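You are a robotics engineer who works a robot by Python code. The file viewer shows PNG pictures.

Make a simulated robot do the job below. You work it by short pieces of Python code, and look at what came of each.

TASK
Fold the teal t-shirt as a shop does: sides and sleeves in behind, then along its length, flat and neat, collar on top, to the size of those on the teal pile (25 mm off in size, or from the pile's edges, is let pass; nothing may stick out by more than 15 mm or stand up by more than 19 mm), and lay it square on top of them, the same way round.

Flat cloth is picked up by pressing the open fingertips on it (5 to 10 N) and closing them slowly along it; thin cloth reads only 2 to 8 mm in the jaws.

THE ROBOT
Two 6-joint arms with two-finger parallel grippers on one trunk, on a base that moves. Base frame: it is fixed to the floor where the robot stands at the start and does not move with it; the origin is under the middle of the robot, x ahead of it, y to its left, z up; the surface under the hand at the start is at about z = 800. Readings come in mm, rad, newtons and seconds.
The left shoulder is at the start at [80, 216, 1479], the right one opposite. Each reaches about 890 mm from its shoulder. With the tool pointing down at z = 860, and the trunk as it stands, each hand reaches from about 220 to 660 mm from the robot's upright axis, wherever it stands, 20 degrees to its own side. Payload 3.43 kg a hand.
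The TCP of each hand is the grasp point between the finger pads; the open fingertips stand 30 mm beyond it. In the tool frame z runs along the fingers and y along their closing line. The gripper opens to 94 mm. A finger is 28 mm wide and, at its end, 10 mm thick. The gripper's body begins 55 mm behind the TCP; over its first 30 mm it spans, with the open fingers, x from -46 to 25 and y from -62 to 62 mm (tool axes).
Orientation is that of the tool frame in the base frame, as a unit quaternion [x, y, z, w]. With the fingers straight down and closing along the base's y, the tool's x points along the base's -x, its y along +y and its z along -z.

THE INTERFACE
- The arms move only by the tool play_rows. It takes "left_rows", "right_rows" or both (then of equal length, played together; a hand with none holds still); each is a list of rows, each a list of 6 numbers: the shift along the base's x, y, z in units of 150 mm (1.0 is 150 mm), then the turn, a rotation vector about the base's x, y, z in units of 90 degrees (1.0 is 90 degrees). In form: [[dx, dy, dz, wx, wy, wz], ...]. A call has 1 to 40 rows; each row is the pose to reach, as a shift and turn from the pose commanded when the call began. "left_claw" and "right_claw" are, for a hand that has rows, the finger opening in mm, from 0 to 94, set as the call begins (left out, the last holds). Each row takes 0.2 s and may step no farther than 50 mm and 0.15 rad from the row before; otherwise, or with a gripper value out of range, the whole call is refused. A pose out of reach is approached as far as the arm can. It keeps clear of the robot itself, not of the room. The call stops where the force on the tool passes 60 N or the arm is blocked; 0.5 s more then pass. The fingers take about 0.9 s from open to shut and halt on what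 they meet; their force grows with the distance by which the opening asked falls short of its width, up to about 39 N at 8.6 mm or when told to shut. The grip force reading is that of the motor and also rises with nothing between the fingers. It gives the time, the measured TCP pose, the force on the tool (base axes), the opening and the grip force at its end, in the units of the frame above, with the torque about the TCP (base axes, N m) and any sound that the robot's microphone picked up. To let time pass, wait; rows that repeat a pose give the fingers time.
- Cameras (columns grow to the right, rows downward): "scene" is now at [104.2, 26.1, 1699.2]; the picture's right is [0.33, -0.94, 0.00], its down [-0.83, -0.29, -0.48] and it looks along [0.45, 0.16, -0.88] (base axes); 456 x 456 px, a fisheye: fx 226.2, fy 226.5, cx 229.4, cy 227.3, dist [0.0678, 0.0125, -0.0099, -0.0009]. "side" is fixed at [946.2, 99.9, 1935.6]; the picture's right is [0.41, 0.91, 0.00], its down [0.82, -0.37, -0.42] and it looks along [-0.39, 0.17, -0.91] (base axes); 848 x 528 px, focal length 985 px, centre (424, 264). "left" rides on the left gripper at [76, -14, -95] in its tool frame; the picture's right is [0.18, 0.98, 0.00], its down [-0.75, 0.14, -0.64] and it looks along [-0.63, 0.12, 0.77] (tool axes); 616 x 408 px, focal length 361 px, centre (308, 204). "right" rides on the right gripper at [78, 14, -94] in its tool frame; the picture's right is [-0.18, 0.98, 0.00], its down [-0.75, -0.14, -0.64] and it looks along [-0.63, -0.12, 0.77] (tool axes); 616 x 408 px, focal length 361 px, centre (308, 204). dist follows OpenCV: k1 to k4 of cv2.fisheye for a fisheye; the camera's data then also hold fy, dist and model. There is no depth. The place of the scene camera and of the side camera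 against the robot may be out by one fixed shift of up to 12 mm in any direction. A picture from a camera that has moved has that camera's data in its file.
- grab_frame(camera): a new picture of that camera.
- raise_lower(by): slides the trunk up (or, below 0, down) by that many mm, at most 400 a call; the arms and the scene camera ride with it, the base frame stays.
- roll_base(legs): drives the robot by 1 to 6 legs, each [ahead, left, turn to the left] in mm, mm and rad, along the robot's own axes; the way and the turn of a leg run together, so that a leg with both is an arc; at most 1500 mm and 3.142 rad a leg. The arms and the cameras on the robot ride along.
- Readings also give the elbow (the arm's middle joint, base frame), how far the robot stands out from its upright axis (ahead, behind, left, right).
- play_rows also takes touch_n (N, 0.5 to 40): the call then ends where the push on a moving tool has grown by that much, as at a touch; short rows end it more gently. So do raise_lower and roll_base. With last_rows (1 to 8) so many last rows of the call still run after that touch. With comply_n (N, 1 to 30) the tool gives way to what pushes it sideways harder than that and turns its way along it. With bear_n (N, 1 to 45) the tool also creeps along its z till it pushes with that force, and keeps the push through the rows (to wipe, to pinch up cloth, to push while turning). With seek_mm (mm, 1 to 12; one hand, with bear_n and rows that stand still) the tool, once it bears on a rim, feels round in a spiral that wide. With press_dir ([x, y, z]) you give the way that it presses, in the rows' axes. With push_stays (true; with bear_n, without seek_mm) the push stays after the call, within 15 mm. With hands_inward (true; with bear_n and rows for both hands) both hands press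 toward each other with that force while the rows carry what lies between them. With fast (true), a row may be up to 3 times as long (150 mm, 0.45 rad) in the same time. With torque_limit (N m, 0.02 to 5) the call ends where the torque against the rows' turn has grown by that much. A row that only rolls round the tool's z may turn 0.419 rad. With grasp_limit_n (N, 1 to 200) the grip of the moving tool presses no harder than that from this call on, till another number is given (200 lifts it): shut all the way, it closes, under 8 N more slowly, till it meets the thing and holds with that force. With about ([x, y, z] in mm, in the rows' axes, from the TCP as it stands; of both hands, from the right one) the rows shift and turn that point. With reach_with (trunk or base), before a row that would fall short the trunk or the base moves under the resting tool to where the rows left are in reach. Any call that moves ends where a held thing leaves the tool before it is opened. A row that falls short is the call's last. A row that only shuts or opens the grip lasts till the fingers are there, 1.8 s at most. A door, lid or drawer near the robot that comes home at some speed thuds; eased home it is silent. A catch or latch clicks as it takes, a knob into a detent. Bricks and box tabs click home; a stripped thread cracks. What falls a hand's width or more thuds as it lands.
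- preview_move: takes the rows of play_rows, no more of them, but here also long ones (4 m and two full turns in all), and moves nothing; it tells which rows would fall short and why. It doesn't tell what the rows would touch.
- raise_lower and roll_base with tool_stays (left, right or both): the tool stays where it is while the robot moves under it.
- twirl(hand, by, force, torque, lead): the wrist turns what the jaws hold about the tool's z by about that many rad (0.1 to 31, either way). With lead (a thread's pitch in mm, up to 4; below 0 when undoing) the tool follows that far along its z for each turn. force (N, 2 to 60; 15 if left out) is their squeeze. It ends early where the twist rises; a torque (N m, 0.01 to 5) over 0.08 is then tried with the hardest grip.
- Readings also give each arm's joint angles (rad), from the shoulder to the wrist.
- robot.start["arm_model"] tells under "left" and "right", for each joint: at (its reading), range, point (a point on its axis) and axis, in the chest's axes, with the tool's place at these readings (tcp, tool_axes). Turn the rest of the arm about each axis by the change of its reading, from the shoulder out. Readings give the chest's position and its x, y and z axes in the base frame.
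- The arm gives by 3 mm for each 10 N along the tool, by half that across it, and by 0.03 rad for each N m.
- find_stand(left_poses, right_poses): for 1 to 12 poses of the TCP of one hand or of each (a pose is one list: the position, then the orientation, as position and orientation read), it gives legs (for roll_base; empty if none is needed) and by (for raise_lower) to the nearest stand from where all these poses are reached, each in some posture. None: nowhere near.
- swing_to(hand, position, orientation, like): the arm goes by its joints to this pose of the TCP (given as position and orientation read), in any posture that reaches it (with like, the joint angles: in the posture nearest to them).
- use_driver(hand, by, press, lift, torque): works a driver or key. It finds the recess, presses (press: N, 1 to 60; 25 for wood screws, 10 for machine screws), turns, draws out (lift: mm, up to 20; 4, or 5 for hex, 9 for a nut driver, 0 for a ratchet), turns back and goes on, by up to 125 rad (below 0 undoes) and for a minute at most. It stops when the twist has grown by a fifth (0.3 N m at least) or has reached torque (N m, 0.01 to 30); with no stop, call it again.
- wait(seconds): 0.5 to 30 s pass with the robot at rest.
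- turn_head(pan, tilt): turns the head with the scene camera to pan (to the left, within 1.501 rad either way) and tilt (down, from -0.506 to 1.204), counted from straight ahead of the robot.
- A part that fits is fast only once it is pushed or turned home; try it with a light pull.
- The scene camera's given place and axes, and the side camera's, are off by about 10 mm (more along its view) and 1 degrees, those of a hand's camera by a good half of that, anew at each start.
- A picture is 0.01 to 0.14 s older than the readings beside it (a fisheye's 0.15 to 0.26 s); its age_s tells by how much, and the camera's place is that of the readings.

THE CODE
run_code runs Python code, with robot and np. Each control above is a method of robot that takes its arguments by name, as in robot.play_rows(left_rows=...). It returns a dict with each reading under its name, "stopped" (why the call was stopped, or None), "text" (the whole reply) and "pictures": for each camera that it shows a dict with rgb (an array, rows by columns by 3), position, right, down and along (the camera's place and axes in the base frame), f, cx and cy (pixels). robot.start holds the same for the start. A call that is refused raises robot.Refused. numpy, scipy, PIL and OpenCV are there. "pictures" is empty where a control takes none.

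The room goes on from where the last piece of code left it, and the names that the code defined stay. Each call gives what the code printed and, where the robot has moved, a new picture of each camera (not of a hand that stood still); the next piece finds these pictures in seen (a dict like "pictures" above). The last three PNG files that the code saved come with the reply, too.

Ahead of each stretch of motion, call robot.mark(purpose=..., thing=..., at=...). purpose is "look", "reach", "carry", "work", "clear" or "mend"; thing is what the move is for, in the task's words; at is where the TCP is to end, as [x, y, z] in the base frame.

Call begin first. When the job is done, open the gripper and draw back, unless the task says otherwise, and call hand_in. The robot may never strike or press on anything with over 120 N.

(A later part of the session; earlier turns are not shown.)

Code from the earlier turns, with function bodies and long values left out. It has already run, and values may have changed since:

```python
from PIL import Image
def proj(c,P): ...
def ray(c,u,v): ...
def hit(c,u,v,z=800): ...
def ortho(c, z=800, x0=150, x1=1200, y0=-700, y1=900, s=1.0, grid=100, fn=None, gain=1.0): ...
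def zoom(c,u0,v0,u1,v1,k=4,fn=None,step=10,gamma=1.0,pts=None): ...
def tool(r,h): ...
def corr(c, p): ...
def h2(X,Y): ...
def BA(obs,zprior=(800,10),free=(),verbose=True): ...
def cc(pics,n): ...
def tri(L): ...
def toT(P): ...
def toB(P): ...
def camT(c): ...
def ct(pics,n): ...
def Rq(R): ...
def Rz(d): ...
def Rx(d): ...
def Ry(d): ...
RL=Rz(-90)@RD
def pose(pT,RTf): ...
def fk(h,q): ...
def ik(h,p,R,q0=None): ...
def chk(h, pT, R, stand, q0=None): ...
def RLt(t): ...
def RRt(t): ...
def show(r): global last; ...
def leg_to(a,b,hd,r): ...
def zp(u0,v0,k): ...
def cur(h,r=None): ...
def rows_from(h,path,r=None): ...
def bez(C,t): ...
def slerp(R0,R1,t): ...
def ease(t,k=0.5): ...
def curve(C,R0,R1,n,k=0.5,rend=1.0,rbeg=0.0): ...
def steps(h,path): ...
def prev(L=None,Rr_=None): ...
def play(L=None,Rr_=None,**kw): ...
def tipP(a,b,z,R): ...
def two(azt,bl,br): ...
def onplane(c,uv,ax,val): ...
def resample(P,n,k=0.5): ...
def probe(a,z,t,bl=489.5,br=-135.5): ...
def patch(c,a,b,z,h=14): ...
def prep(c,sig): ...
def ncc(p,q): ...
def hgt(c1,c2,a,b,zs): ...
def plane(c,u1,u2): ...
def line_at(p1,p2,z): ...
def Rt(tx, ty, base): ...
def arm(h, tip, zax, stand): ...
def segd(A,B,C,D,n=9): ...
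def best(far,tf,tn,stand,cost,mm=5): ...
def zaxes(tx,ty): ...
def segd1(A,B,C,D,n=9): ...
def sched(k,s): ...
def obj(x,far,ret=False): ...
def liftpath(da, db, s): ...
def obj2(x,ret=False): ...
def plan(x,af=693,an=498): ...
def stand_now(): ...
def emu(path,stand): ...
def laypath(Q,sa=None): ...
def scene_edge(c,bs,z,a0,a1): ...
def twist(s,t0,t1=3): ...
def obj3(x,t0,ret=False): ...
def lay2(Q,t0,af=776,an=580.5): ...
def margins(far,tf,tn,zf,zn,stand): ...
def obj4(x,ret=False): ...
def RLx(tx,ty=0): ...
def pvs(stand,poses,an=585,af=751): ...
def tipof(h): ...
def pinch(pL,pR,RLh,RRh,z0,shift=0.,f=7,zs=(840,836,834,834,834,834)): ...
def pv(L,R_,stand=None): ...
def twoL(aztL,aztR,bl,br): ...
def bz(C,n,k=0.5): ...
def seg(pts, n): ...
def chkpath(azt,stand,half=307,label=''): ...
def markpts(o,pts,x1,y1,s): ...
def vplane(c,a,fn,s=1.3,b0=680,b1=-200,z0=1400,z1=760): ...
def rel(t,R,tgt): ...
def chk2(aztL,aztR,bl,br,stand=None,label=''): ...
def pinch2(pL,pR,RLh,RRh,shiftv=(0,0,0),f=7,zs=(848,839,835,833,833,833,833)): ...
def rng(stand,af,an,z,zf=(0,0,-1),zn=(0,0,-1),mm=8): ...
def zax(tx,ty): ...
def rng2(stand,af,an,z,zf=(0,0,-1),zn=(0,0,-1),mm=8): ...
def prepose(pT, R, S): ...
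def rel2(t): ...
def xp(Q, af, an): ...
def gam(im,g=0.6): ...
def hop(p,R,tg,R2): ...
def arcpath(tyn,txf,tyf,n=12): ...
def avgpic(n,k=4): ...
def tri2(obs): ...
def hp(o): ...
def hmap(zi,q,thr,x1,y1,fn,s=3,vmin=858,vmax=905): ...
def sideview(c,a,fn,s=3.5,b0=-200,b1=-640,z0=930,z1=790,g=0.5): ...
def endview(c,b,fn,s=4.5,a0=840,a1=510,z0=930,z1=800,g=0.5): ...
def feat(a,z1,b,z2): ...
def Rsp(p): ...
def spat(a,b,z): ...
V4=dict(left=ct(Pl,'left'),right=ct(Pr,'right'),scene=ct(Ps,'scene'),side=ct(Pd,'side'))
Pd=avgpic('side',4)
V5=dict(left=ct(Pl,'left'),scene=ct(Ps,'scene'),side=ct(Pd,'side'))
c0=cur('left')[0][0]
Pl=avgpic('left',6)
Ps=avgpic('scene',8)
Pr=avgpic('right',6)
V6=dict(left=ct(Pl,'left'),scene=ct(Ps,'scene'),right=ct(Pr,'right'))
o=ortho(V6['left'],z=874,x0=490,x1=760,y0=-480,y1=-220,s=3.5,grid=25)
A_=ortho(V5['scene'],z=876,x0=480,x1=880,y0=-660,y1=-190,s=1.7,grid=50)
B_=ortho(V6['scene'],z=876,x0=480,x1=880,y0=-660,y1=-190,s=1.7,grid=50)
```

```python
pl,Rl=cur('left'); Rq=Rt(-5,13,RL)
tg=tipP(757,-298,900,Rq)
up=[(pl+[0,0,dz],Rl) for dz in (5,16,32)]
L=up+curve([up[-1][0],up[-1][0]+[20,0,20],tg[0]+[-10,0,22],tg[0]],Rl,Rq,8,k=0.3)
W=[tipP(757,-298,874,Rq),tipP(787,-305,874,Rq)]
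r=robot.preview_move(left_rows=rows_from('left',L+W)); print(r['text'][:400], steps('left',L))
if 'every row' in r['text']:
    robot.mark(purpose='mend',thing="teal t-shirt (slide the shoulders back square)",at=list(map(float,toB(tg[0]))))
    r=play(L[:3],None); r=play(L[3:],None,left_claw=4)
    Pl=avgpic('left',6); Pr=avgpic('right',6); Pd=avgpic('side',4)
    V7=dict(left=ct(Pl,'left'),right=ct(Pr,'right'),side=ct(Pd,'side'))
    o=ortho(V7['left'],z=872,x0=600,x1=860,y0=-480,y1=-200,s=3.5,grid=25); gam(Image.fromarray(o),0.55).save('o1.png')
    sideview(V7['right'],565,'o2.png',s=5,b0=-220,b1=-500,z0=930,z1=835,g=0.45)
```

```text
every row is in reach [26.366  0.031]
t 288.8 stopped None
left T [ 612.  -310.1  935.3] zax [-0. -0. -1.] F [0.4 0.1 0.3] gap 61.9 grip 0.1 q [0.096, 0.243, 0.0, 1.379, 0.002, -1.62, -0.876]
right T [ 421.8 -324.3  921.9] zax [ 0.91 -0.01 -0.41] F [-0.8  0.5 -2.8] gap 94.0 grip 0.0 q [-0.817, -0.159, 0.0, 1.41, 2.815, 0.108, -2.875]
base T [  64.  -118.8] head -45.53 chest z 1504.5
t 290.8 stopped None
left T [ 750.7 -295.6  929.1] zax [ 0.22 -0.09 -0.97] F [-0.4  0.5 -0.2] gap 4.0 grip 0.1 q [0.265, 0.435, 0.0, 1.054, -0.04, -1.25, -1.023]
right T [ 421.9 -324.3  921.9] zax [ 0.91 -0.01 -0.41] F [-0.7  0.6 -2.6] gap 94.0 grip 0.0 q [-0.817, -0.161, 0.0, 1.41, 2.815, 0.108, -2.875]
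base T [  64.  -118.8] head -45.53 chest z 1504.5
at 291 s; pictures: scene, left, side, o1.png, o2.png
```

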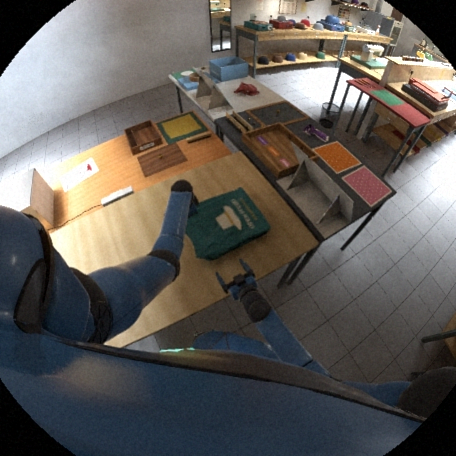

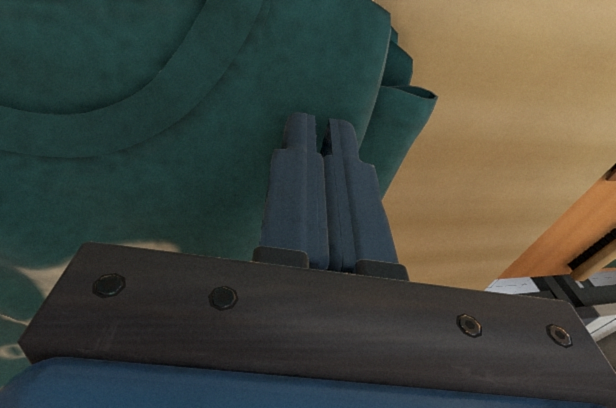

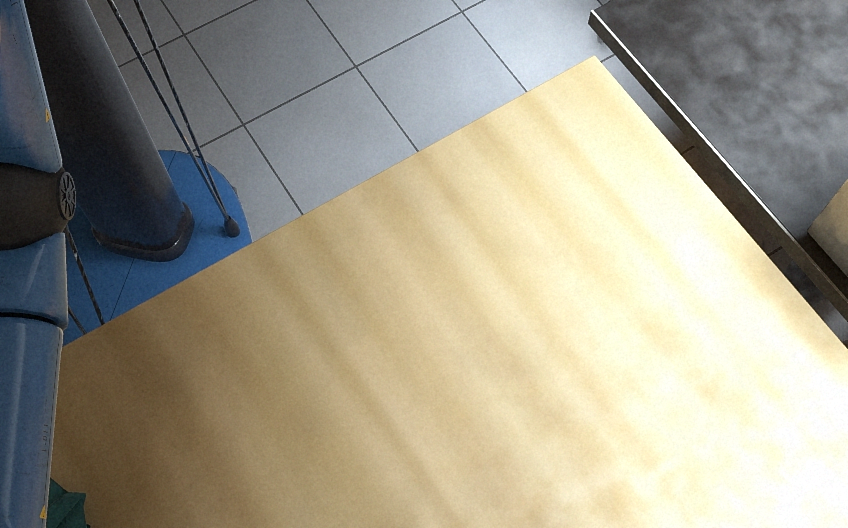

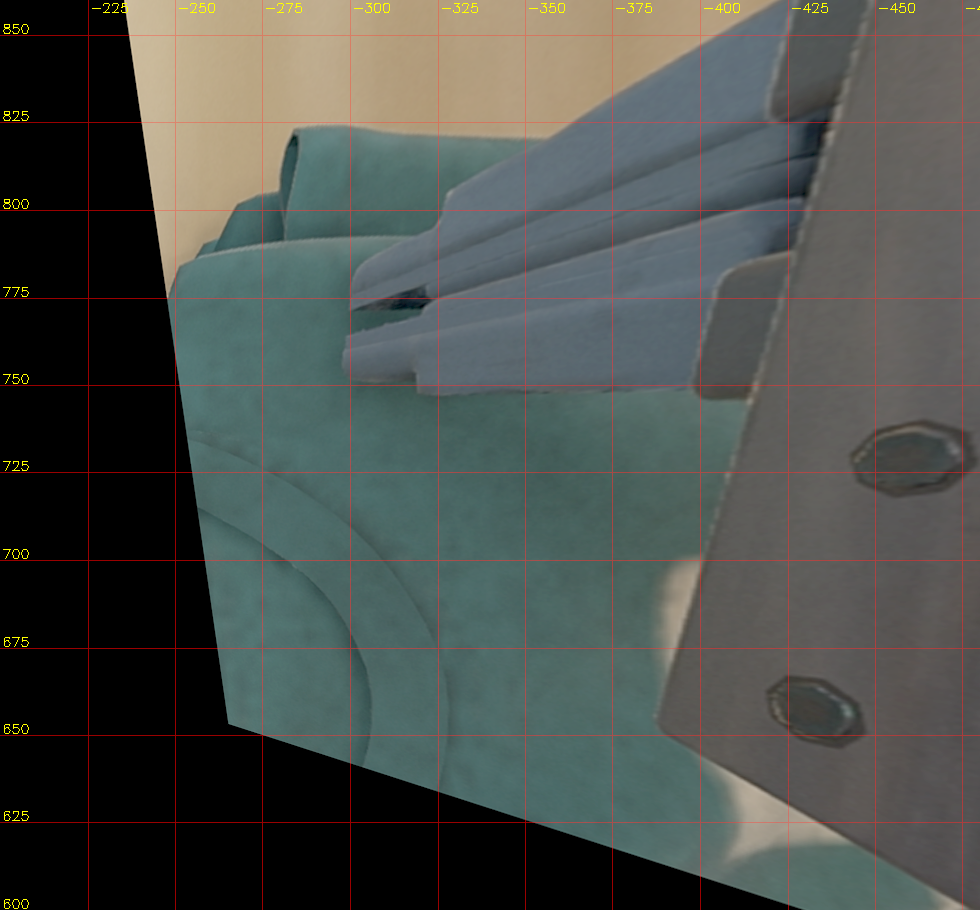

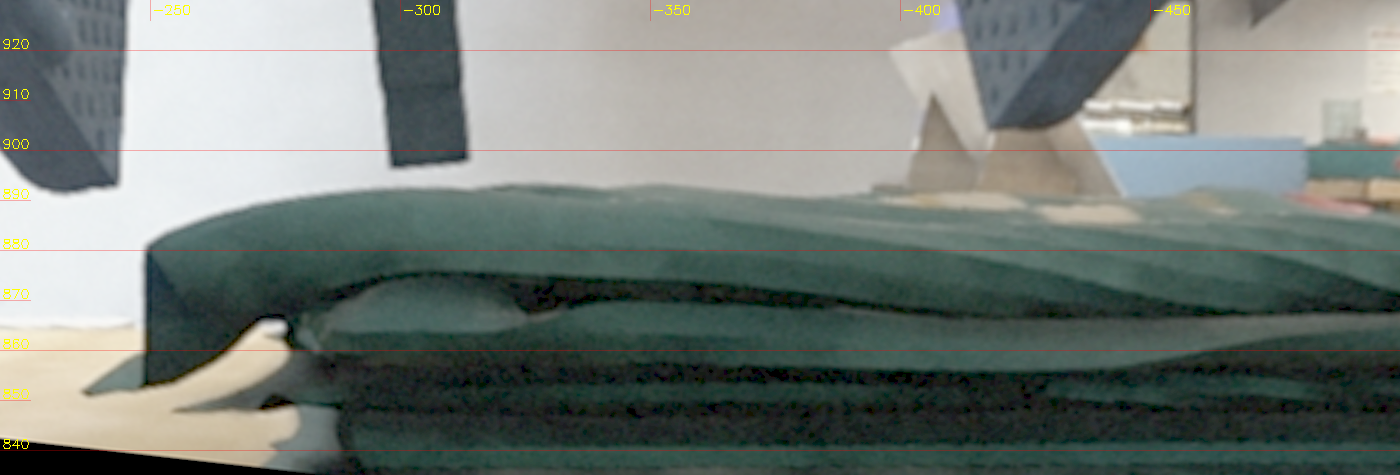

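```python
L=[tipP(757,-300,z,Rq) for z in (891,882,876,873,873)]+[tipP(757+d,-300-d*0.3,873,Rq) for d in (2,6,11,16,19,20)]
robot.mark(purpose='mend',thing="teal t-shirt (slide the shoulders back square)",at=list(map(float,toB(L[-1][0]))))
r=play(L,None)
Pl=avgpic('left',6); Pr=avgpic('right',6); Ps=avgpic('scene',8); Pd=avgpic('side',4)
V8=dict(left=ct(Pl,'left'),right=ct(Pr,'right'),scene=ct(Ps,'scene'),side=ct(Pd,'side'))
o=ortho(V8['left'],z=872,x0=600,x1=860,y0=-480,y1=-200,s=3.5,grid=25); gam(Image.fromarray(o),0.55).save('o1.png')
sideview(V8['right'],565,'o2.png',s=5,b0=-220,b1=-500,z0=930,z1=835,g=0.45)
B_=ortho(V8['scene'],z=876,x0=480,x1=880,y0=-660,y1=-190,s=2,grid=50); gam(Image.fromarray(B_),0.55).save('o3.png')
```

```text
t 293.2 stopped None
left T [ 770.  -303.   902.2] zax [ 0.22 -0.09 -0.97] F [-2.1  2.  -0.2] gap 4.0 grip 0.2 q [0.271, 0.552, 0.0, 0.771, -0.04, -1.084, -1.023]
right T [ 421.8 -324.3  921.9] zax [ 0.91 -0.01 -0.41] F [-0.8  0.5 -2.6] gap 94.0 grip 0.1 q [-0.817, -0.161, 0.0, 1.41, 2.815, 0.108, -2.875]
base T [  64.  -118.8] head -45.53 chest z 1504.5
at 294 s; pictures: scene, left, side, o1.png, o2.png, o3.png
```

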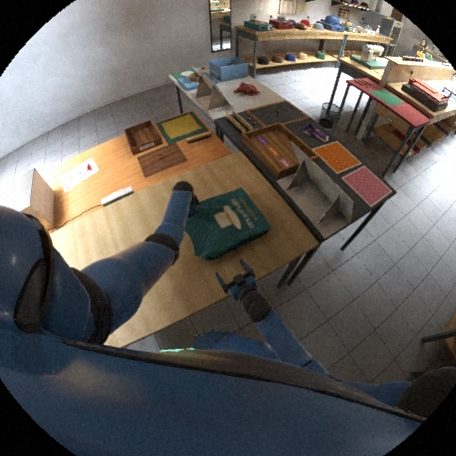

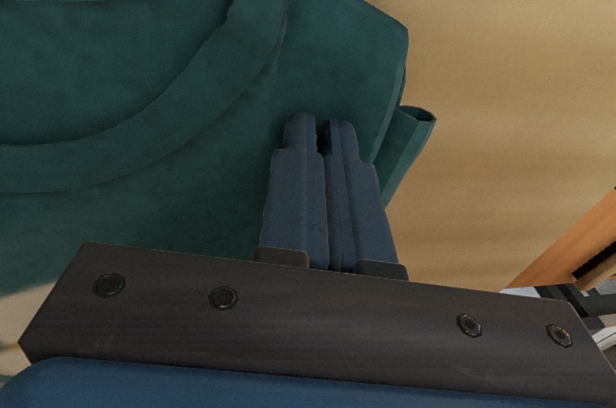

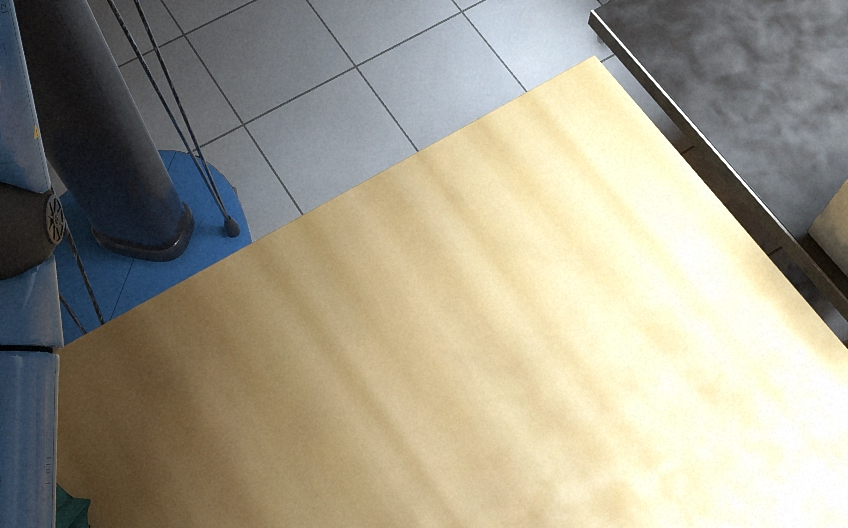

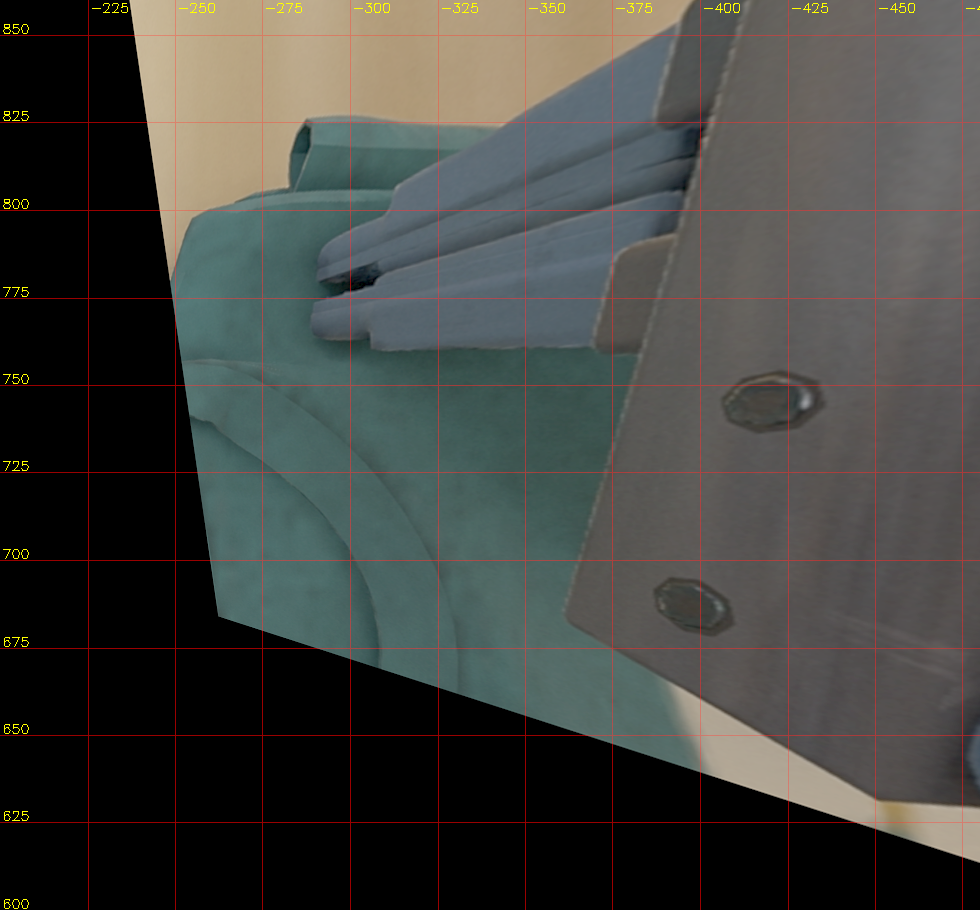

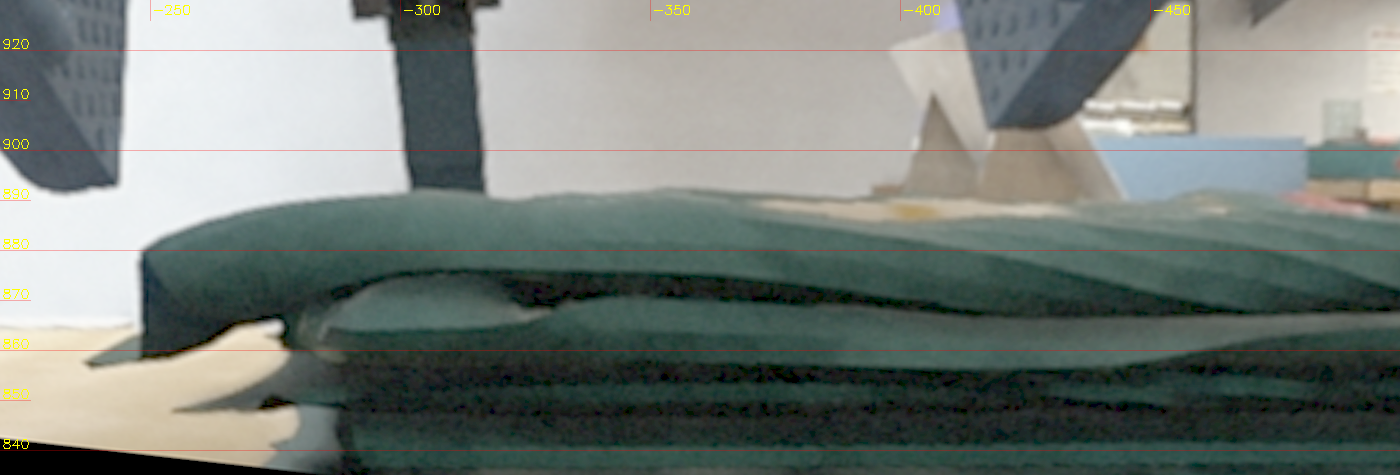

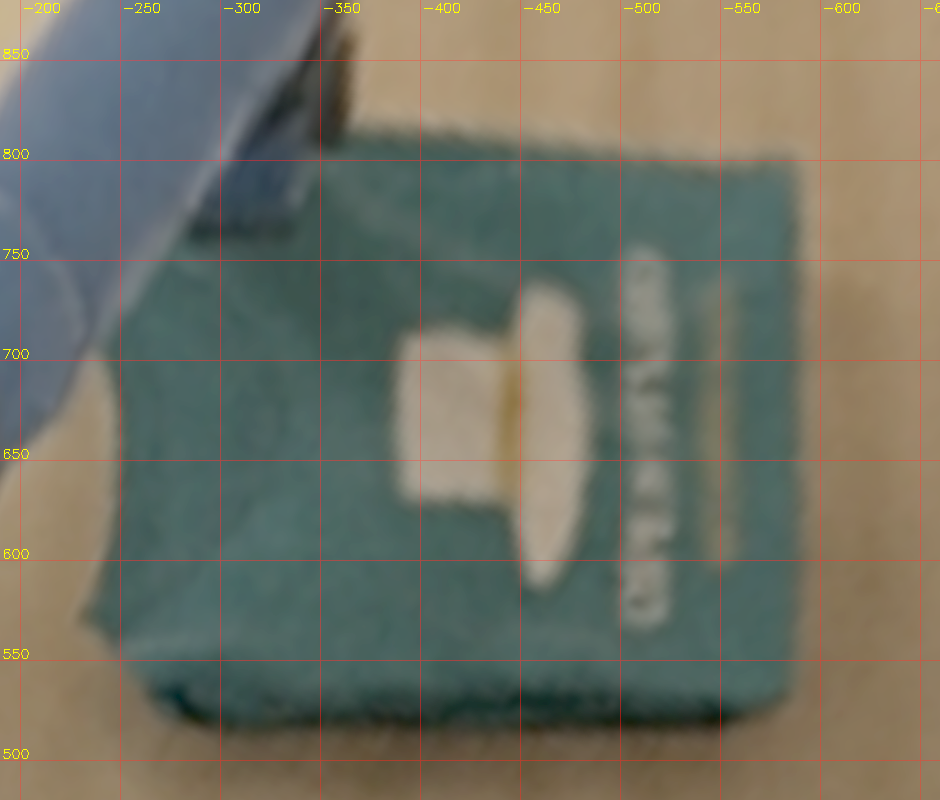

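```python
t0=tipof('left')
L=[tipP(t0[0]+d,t0[1]-d*0.2,873,Rq) for d in (2,6,10,12.5,13)]
r=play(L,None)
def views(tag,left_box=None):
    Pl=avgpic('left',6); Pr=avgpic('right',6); Ps=avgpic('scene',8); Pd=avgpic('side',4)
    V=dict(left=ct(Pl,'left'),right=ct(Pr,'right'),scene=ct(Ps,'scene'),side=ct(Pd,'side'))
    bx=left_box or dict(x0=600,x1=860,y0=-480,y1=-200)
    o=ortho(V['left'],z=872,s=3.2,grid=25,**bx); gam(Image.fromarray(o),0.55).save('o1.png')
    sideview(V['right'],565,'o2.png',s=4,b0=-220,b1=-580,z0=930,z1=835,g=0.45)
    B_=ortho(V['scene'],z=876,x0=480,x1=880,y0=-660,y1=-190,s=2,grid=50); gam(Image.fromarray(B_),0.55).save('o3.png')
    return V
V9=views(9)
```

```text
t 299.0 stopped None
left T [ 783.2 -305.5  902.3] zax [ 0.22 -0.09 -0.97] F [-1.1  0.6  0.3] gap 4.0 grip 0.1 q [0.279, 0.62, 0.0, 0.651, -0.038, -1.03, -1.03]
right T [ 421.8 -324.3  922. ] zax [ 0.91 -0.01 -0.41] F [-0.8  0.6 -2.6] gap 94.0 grip 0.0 q [-0.817, -0.161, 0.0, 1.41, 2.815, 0.108, -2.875]
base T [  64.  -118.8] head -45.53 chest z 1504.5
at 299 s; pictures: scene, left, side, o1.png, o2.png, o3.png
```

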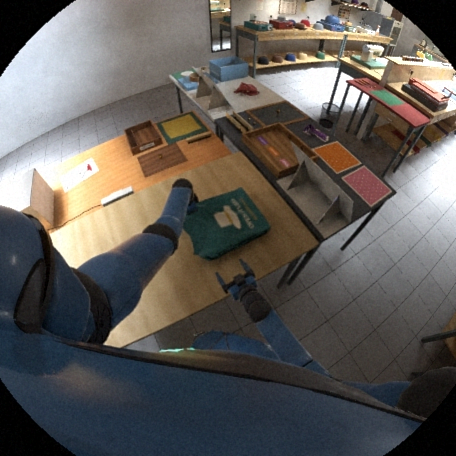

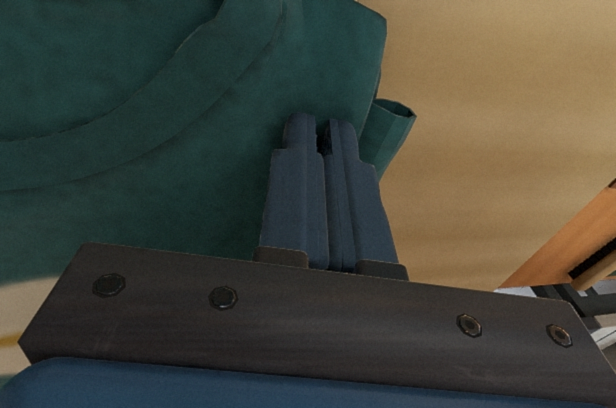

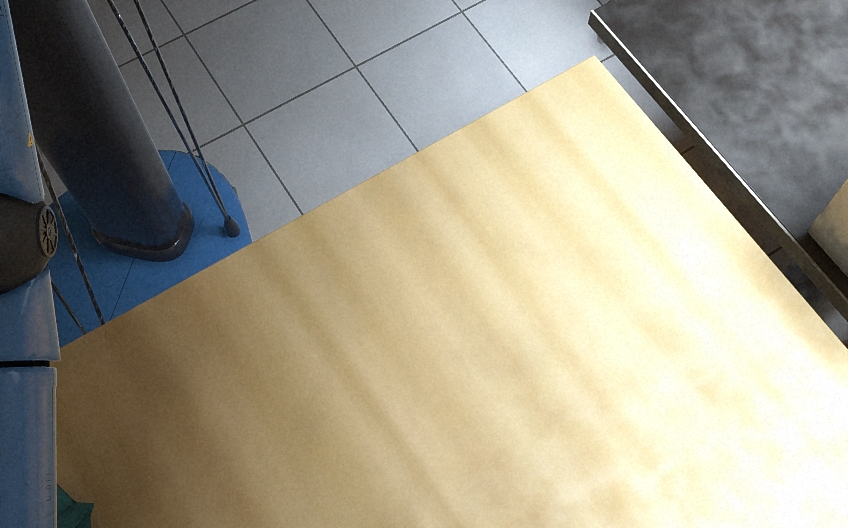

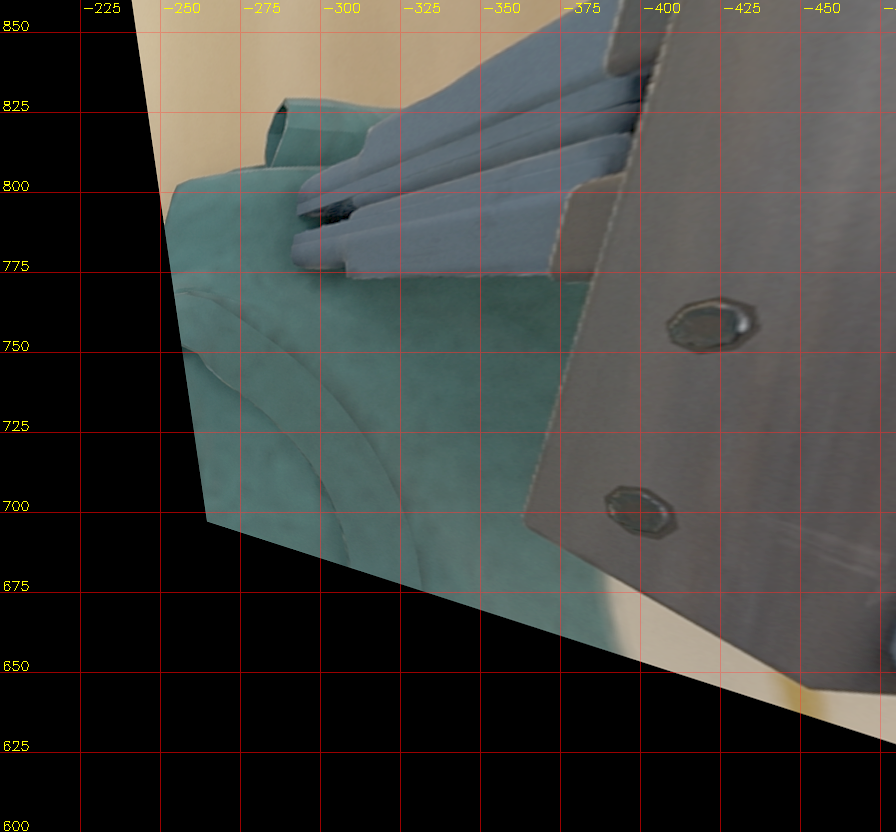

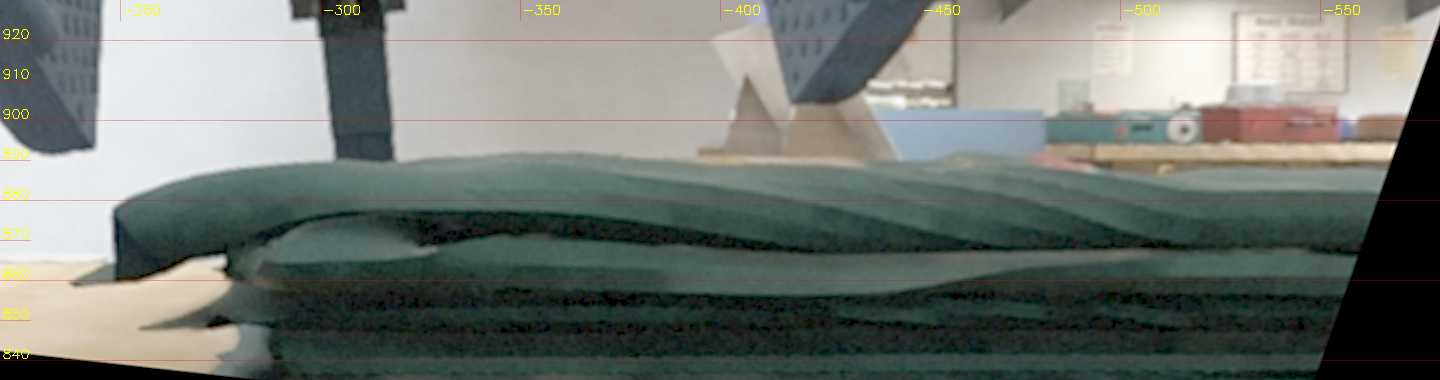

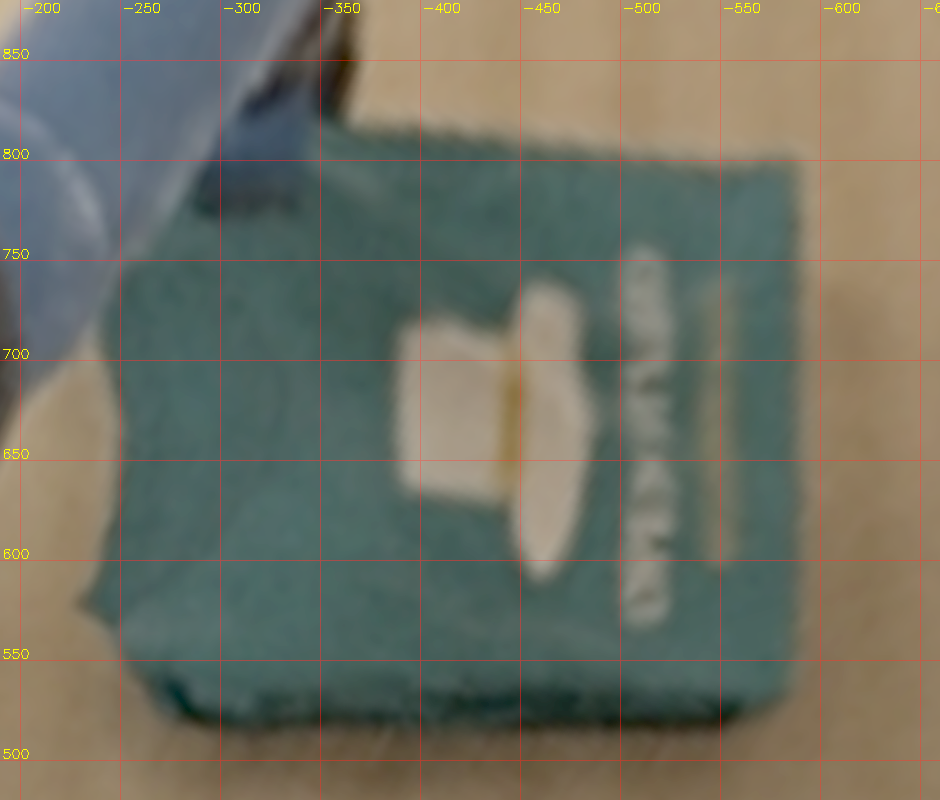

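```python
pl,Rl=cur('left'); Rv=Rt(-14,2,RL)
tg=(np.array([822,-285,1075.]),Rv)
up=[(pl+[0,0,dz],Rl) for dz in (5,16,34)]
L=up+curve([up[-1][0],up[-1][0]+[0,0,60],tg[0]],Rl,Rv,8,k=0.3)
r=robot.preview_move(left_rows=rows_from('left',L)); print(r['text'][:400], steps('left',L))
if 'every row' in r['text']:
    robot.mark(purpose='look',thing="folded teal t-shirt (far edge)",at=list(map(float,toB(tg[0]))))
    r=play(L[:3],None); r=play(L[3:],None,left_claw=94)
    V10=views(10,dict(x0=600,x1=860,y0=-630,y1=-200)); print(V10['left']['position'])
```

```text
every row is in reach [21.588  0.031]
t 300.4 stopped None
left T [ 783.1 -305.4  936. ] zax [ 0.22 -0.09 -0.97] F [-0.5  1.8 -1.2] gap 4.0 grip 0.1 q [0.279, 0.557, 0.0, 0.874, -0.037, -1.19, -1.037]
right T [ 422.1 -324.4  921.8] zax [ 0.91 -0.01 -0.41] F [-0.6  0.6 -2.7] gap 94.0 grip 0.1 q [-0.817, -0.161, 0.0, 1.41, 2.815, 0.108, -2.875]
base T [  63.9 -118.7] head -45.53 chest z 1504.5
t 302.5 stopped None
left T [ 822.  -285.2 1075.2] zax [ 0.04 -0.24 -0.97] F [ 0.6 -0.3  0. ] gap 93.8 grip 0.1 q [0.422, 0.696, 0.0, 1.066, 0.211, -1.634, -1.164]
right T [ 422.1 -324.1  921.8] zax [ 0.91 -0.01 -0.41] F [-0.8  0.8 -2.6] gap 94.0 grip 0.1 q [-0.817, -0.161, 0.0, 1.41, 2.815, 0.108, -2.875]
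base T [  64.  -118.8] head -45.53 chest z 1504.5
[ 800.86  -187.759 1150.185]
at 302 s; pictures: scene, left, side, o1.png, o2.png, o3.png
```

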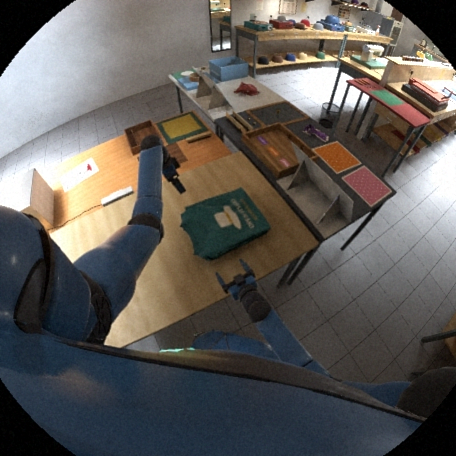

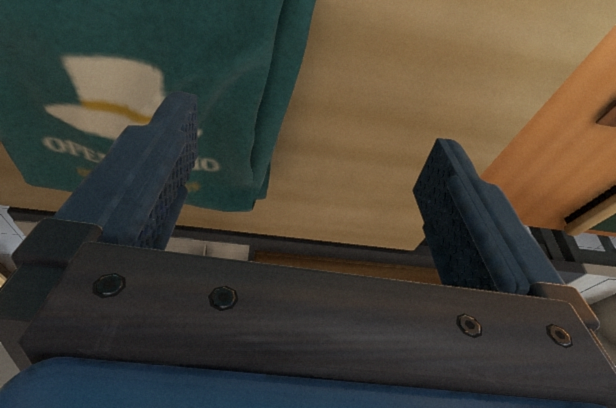

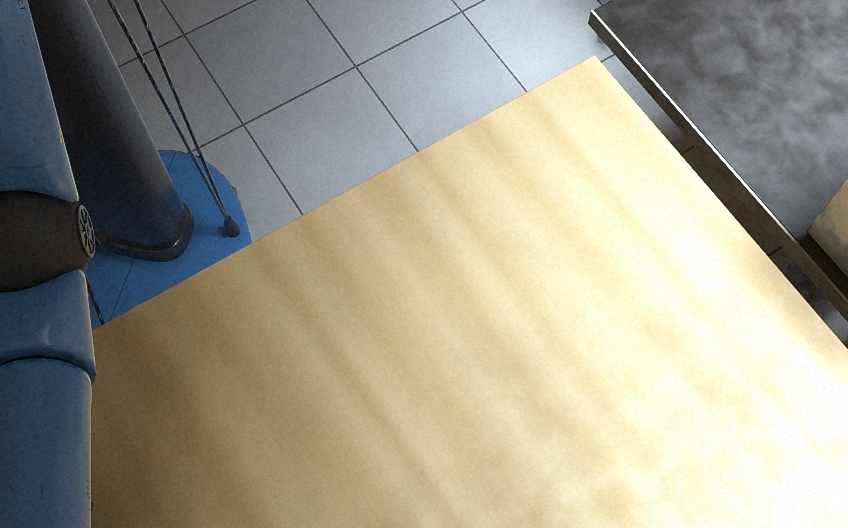

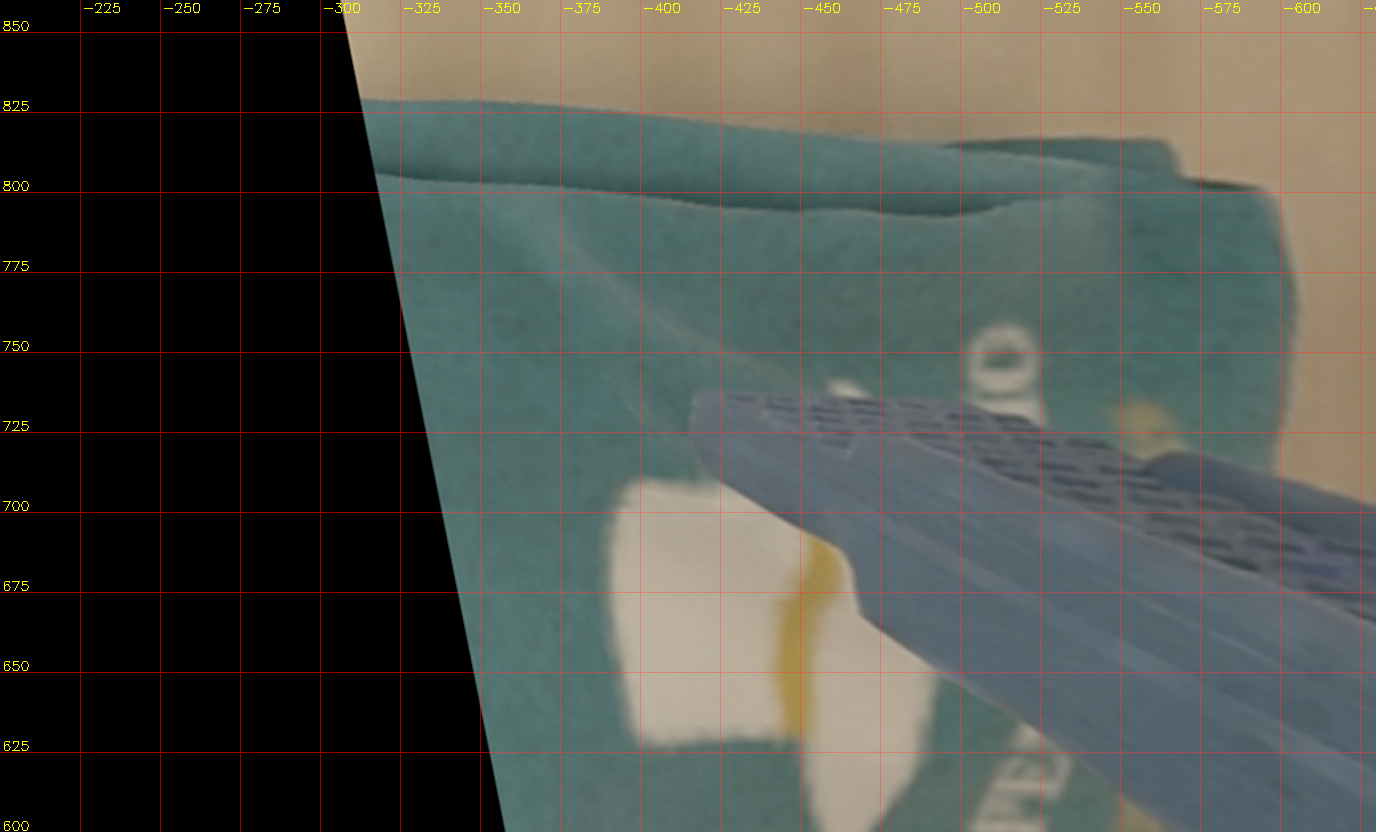

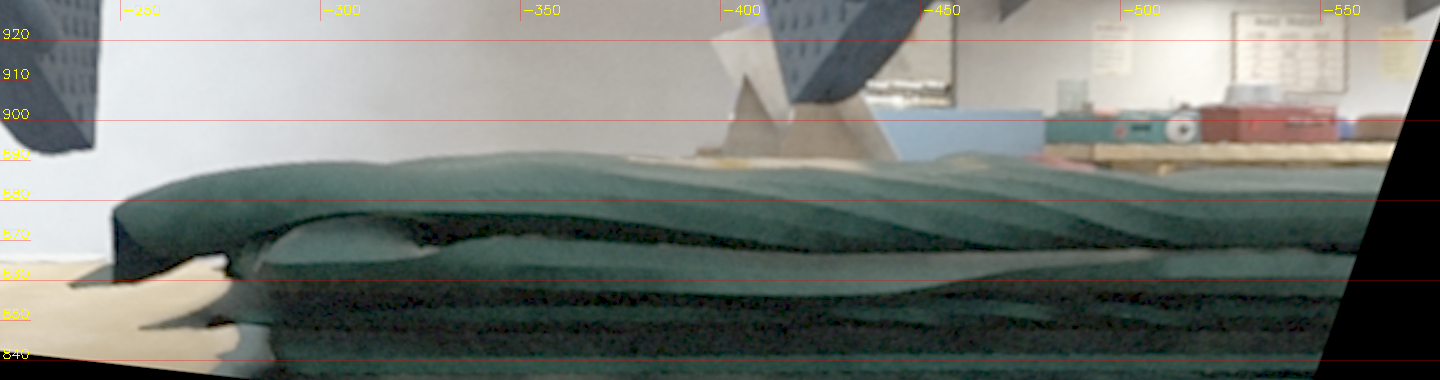

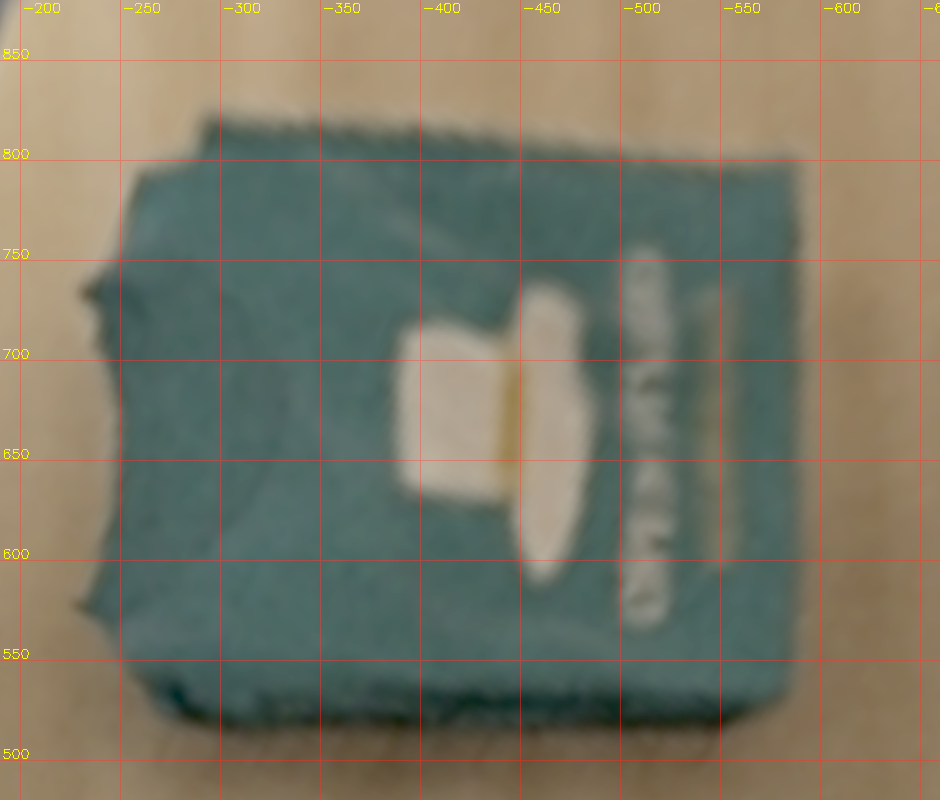

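```python
def Rsl(p,yaw=0):
    z=np.array([0,-np.cos(np.radians(p)),-np.sin(np.radians(p))]); x=np.array([1.,0,0]); return Rz(yaw)@np.c_[x,np.cross(z,x),z]
RK=Rsl(15); dnK=RK[:,1]*np.sign(-RK[2,1])
def spl(a,b,z,op,R=None):  # bottom edge centre of the lower finger's tip
    R=RK if R is None else R; d=R[:,1]*np.sign(-R[2,1])
    return (np.array([a,b,z],float)-d*(op/2+10)-30*R[:,2],R)
st=stand_now(); pl,Rl=cur('left')
for ch in (1300,1270):
    dz=np.array([0,0,st[2]-ch])
    pre=spl(800,-205,868,34)
    A=curve([pl,pl+[0,60,20],pre[0]+dz],Rl,RK,18)
    K=[spl(800,-240,856,34),spl(800,-275,855,34),spl(800,-310,877,34),spl(745,-310,863,4),spl(745,-310,900,4),spl(806,-310,877,4),spl(835,-305,877,30)]
    K=[(p+dz,R) for p,R in K]
    r=robot.preview_move(left_rows=rows_from('left',A+K)); print(ch,steps('left',A),r['text'][:600])
    for p,R in (pre,):
        q,e,mg,P=chk('left',p,R,(st[0],st[1],ch,st[3]),q0=[0.7,0.8,0,0.7,1.2,-1.5,-2.5]); print(q.round(2),e,mg.round(2))
```

```text
1300 [7.66  0.101] left hand would fall short: row 18, 19, 20, 21, 22, 24, 25 (row 18: joint 6 at its end (1 is at the shoulder); short by 5.0 mm and 0.14 rad; another posture of the arm reaches the last pose; with reach_with the robot looks for a place from which the rows are in reach)
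[ 0.87  0.52  0.    1.01  1.31 -1.63 -3.2 ] 4.372544746859629e-13 [ 1.    1.65  0.98  1.56  0.37 -0.2 ]
1270 [8.391 0.101] left hand would fall short: row 18, 19, 20, 24, 25 (row 18: joint 6 at its end (1 is at the shoulder); short by 2.0 mm and 0.07 rad; another posture of the arm reaches the last pose; with reach_with the robot looks for a place from which the rows are in reach)
[ 0.87  0.51  0.    1.13  1.31 -1.66 -3.1 ] 2.153544222364852e-13 [ 1.    1.66  1.09  1.55  0.35 -0.1 ]
at 302 s; pictures: scene, side
```

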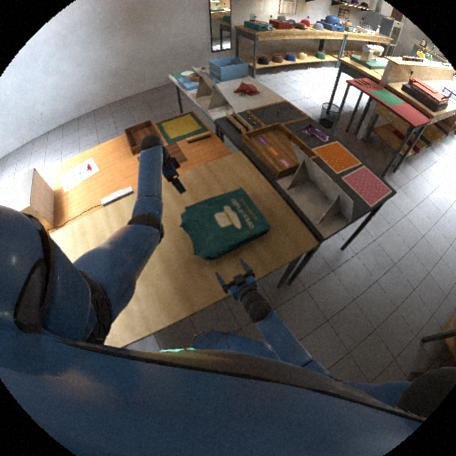

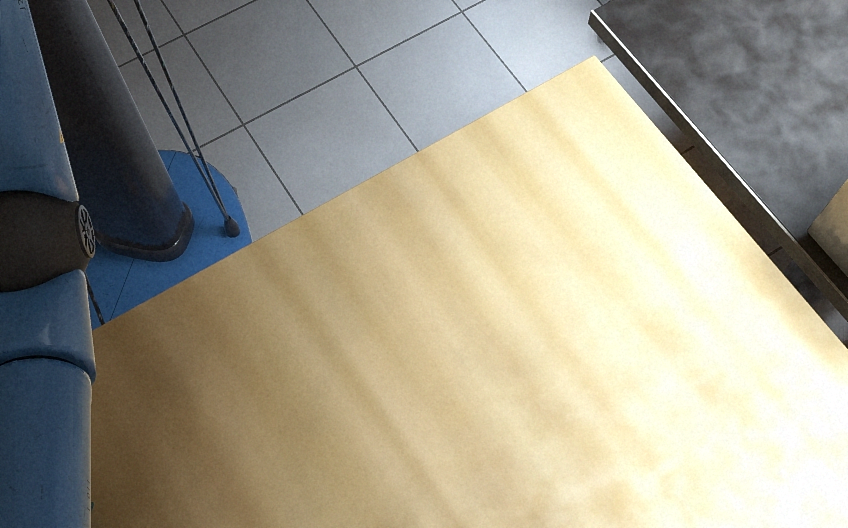

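```python
import inspect
print(cur('left'), cur('right'), stand_now())
```

```text
(array([ 822.011, -285.177, 1075.2  ]), array([[-0.001,  0.999,  0.039],
       [ 0.971,  0.01 , -0.24 ],
       [-0.241,  0.037, -0.97 ]])) (array([ 422.102, -324.099,  921.8  ]), array([[-0.409, -0.015,  0.912],
       [-0.067,  0.998, -0.013],
       [-0.91 , -0.067, -0.409]])) (63.99430261809236, -118.76206983891792, 1504.5, -45.52873558106892)
at 302 s; pictures: none, as the robot has not moved
```

```python
V=views('x',dict(x0=700,x1=880,y0=-520,y1=-200))
Image.fromarray(V['left']['rgb']).resize((1232,816),Image.LANCZOS).save('o2.png')
Image.fromarray(V['side']['rgb']).save('s.png')
```

```text
at 302 s; pictures: o3.png, o2.png, s.png
```

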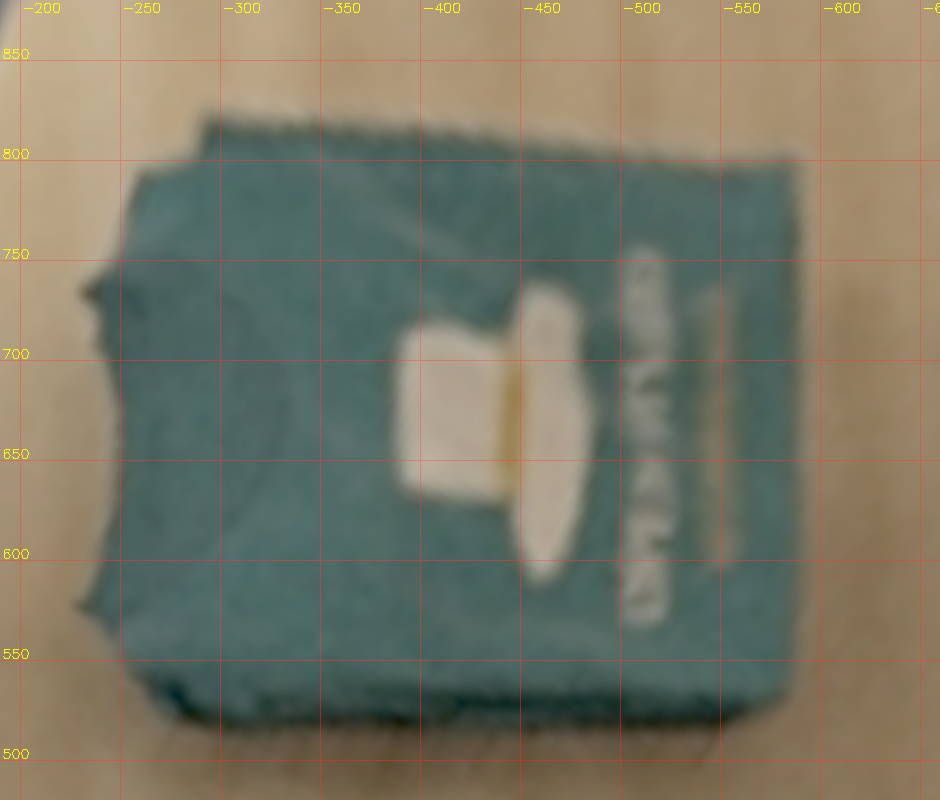

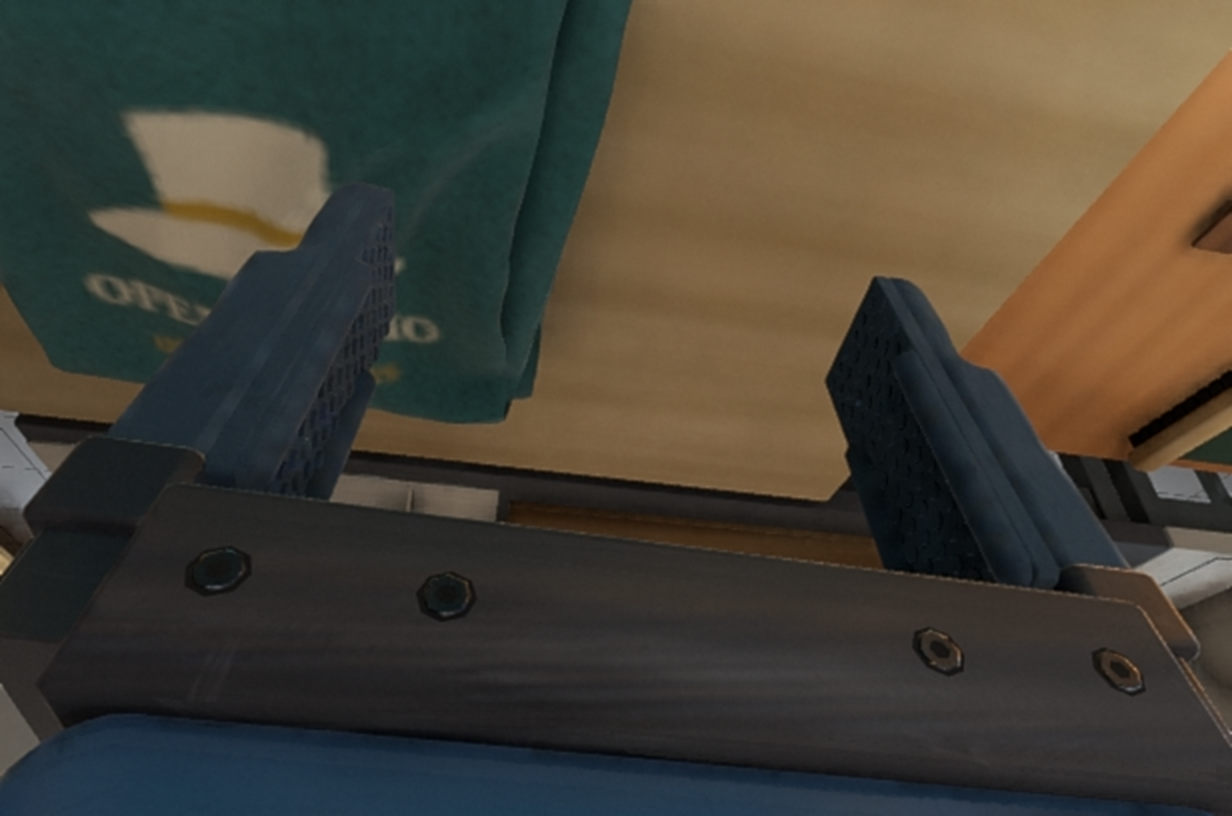

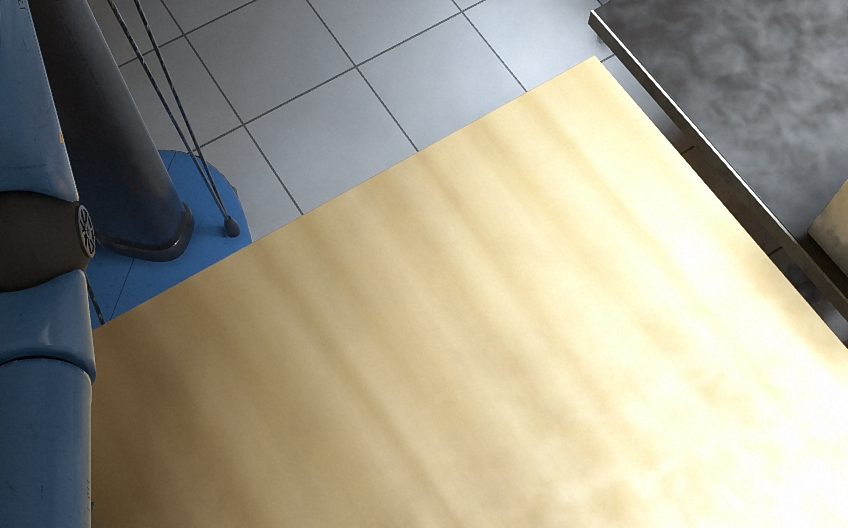

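View /tmp/o1.png

```text
The path /tmp/o1.png does not exist. Please provide a valid path.
```

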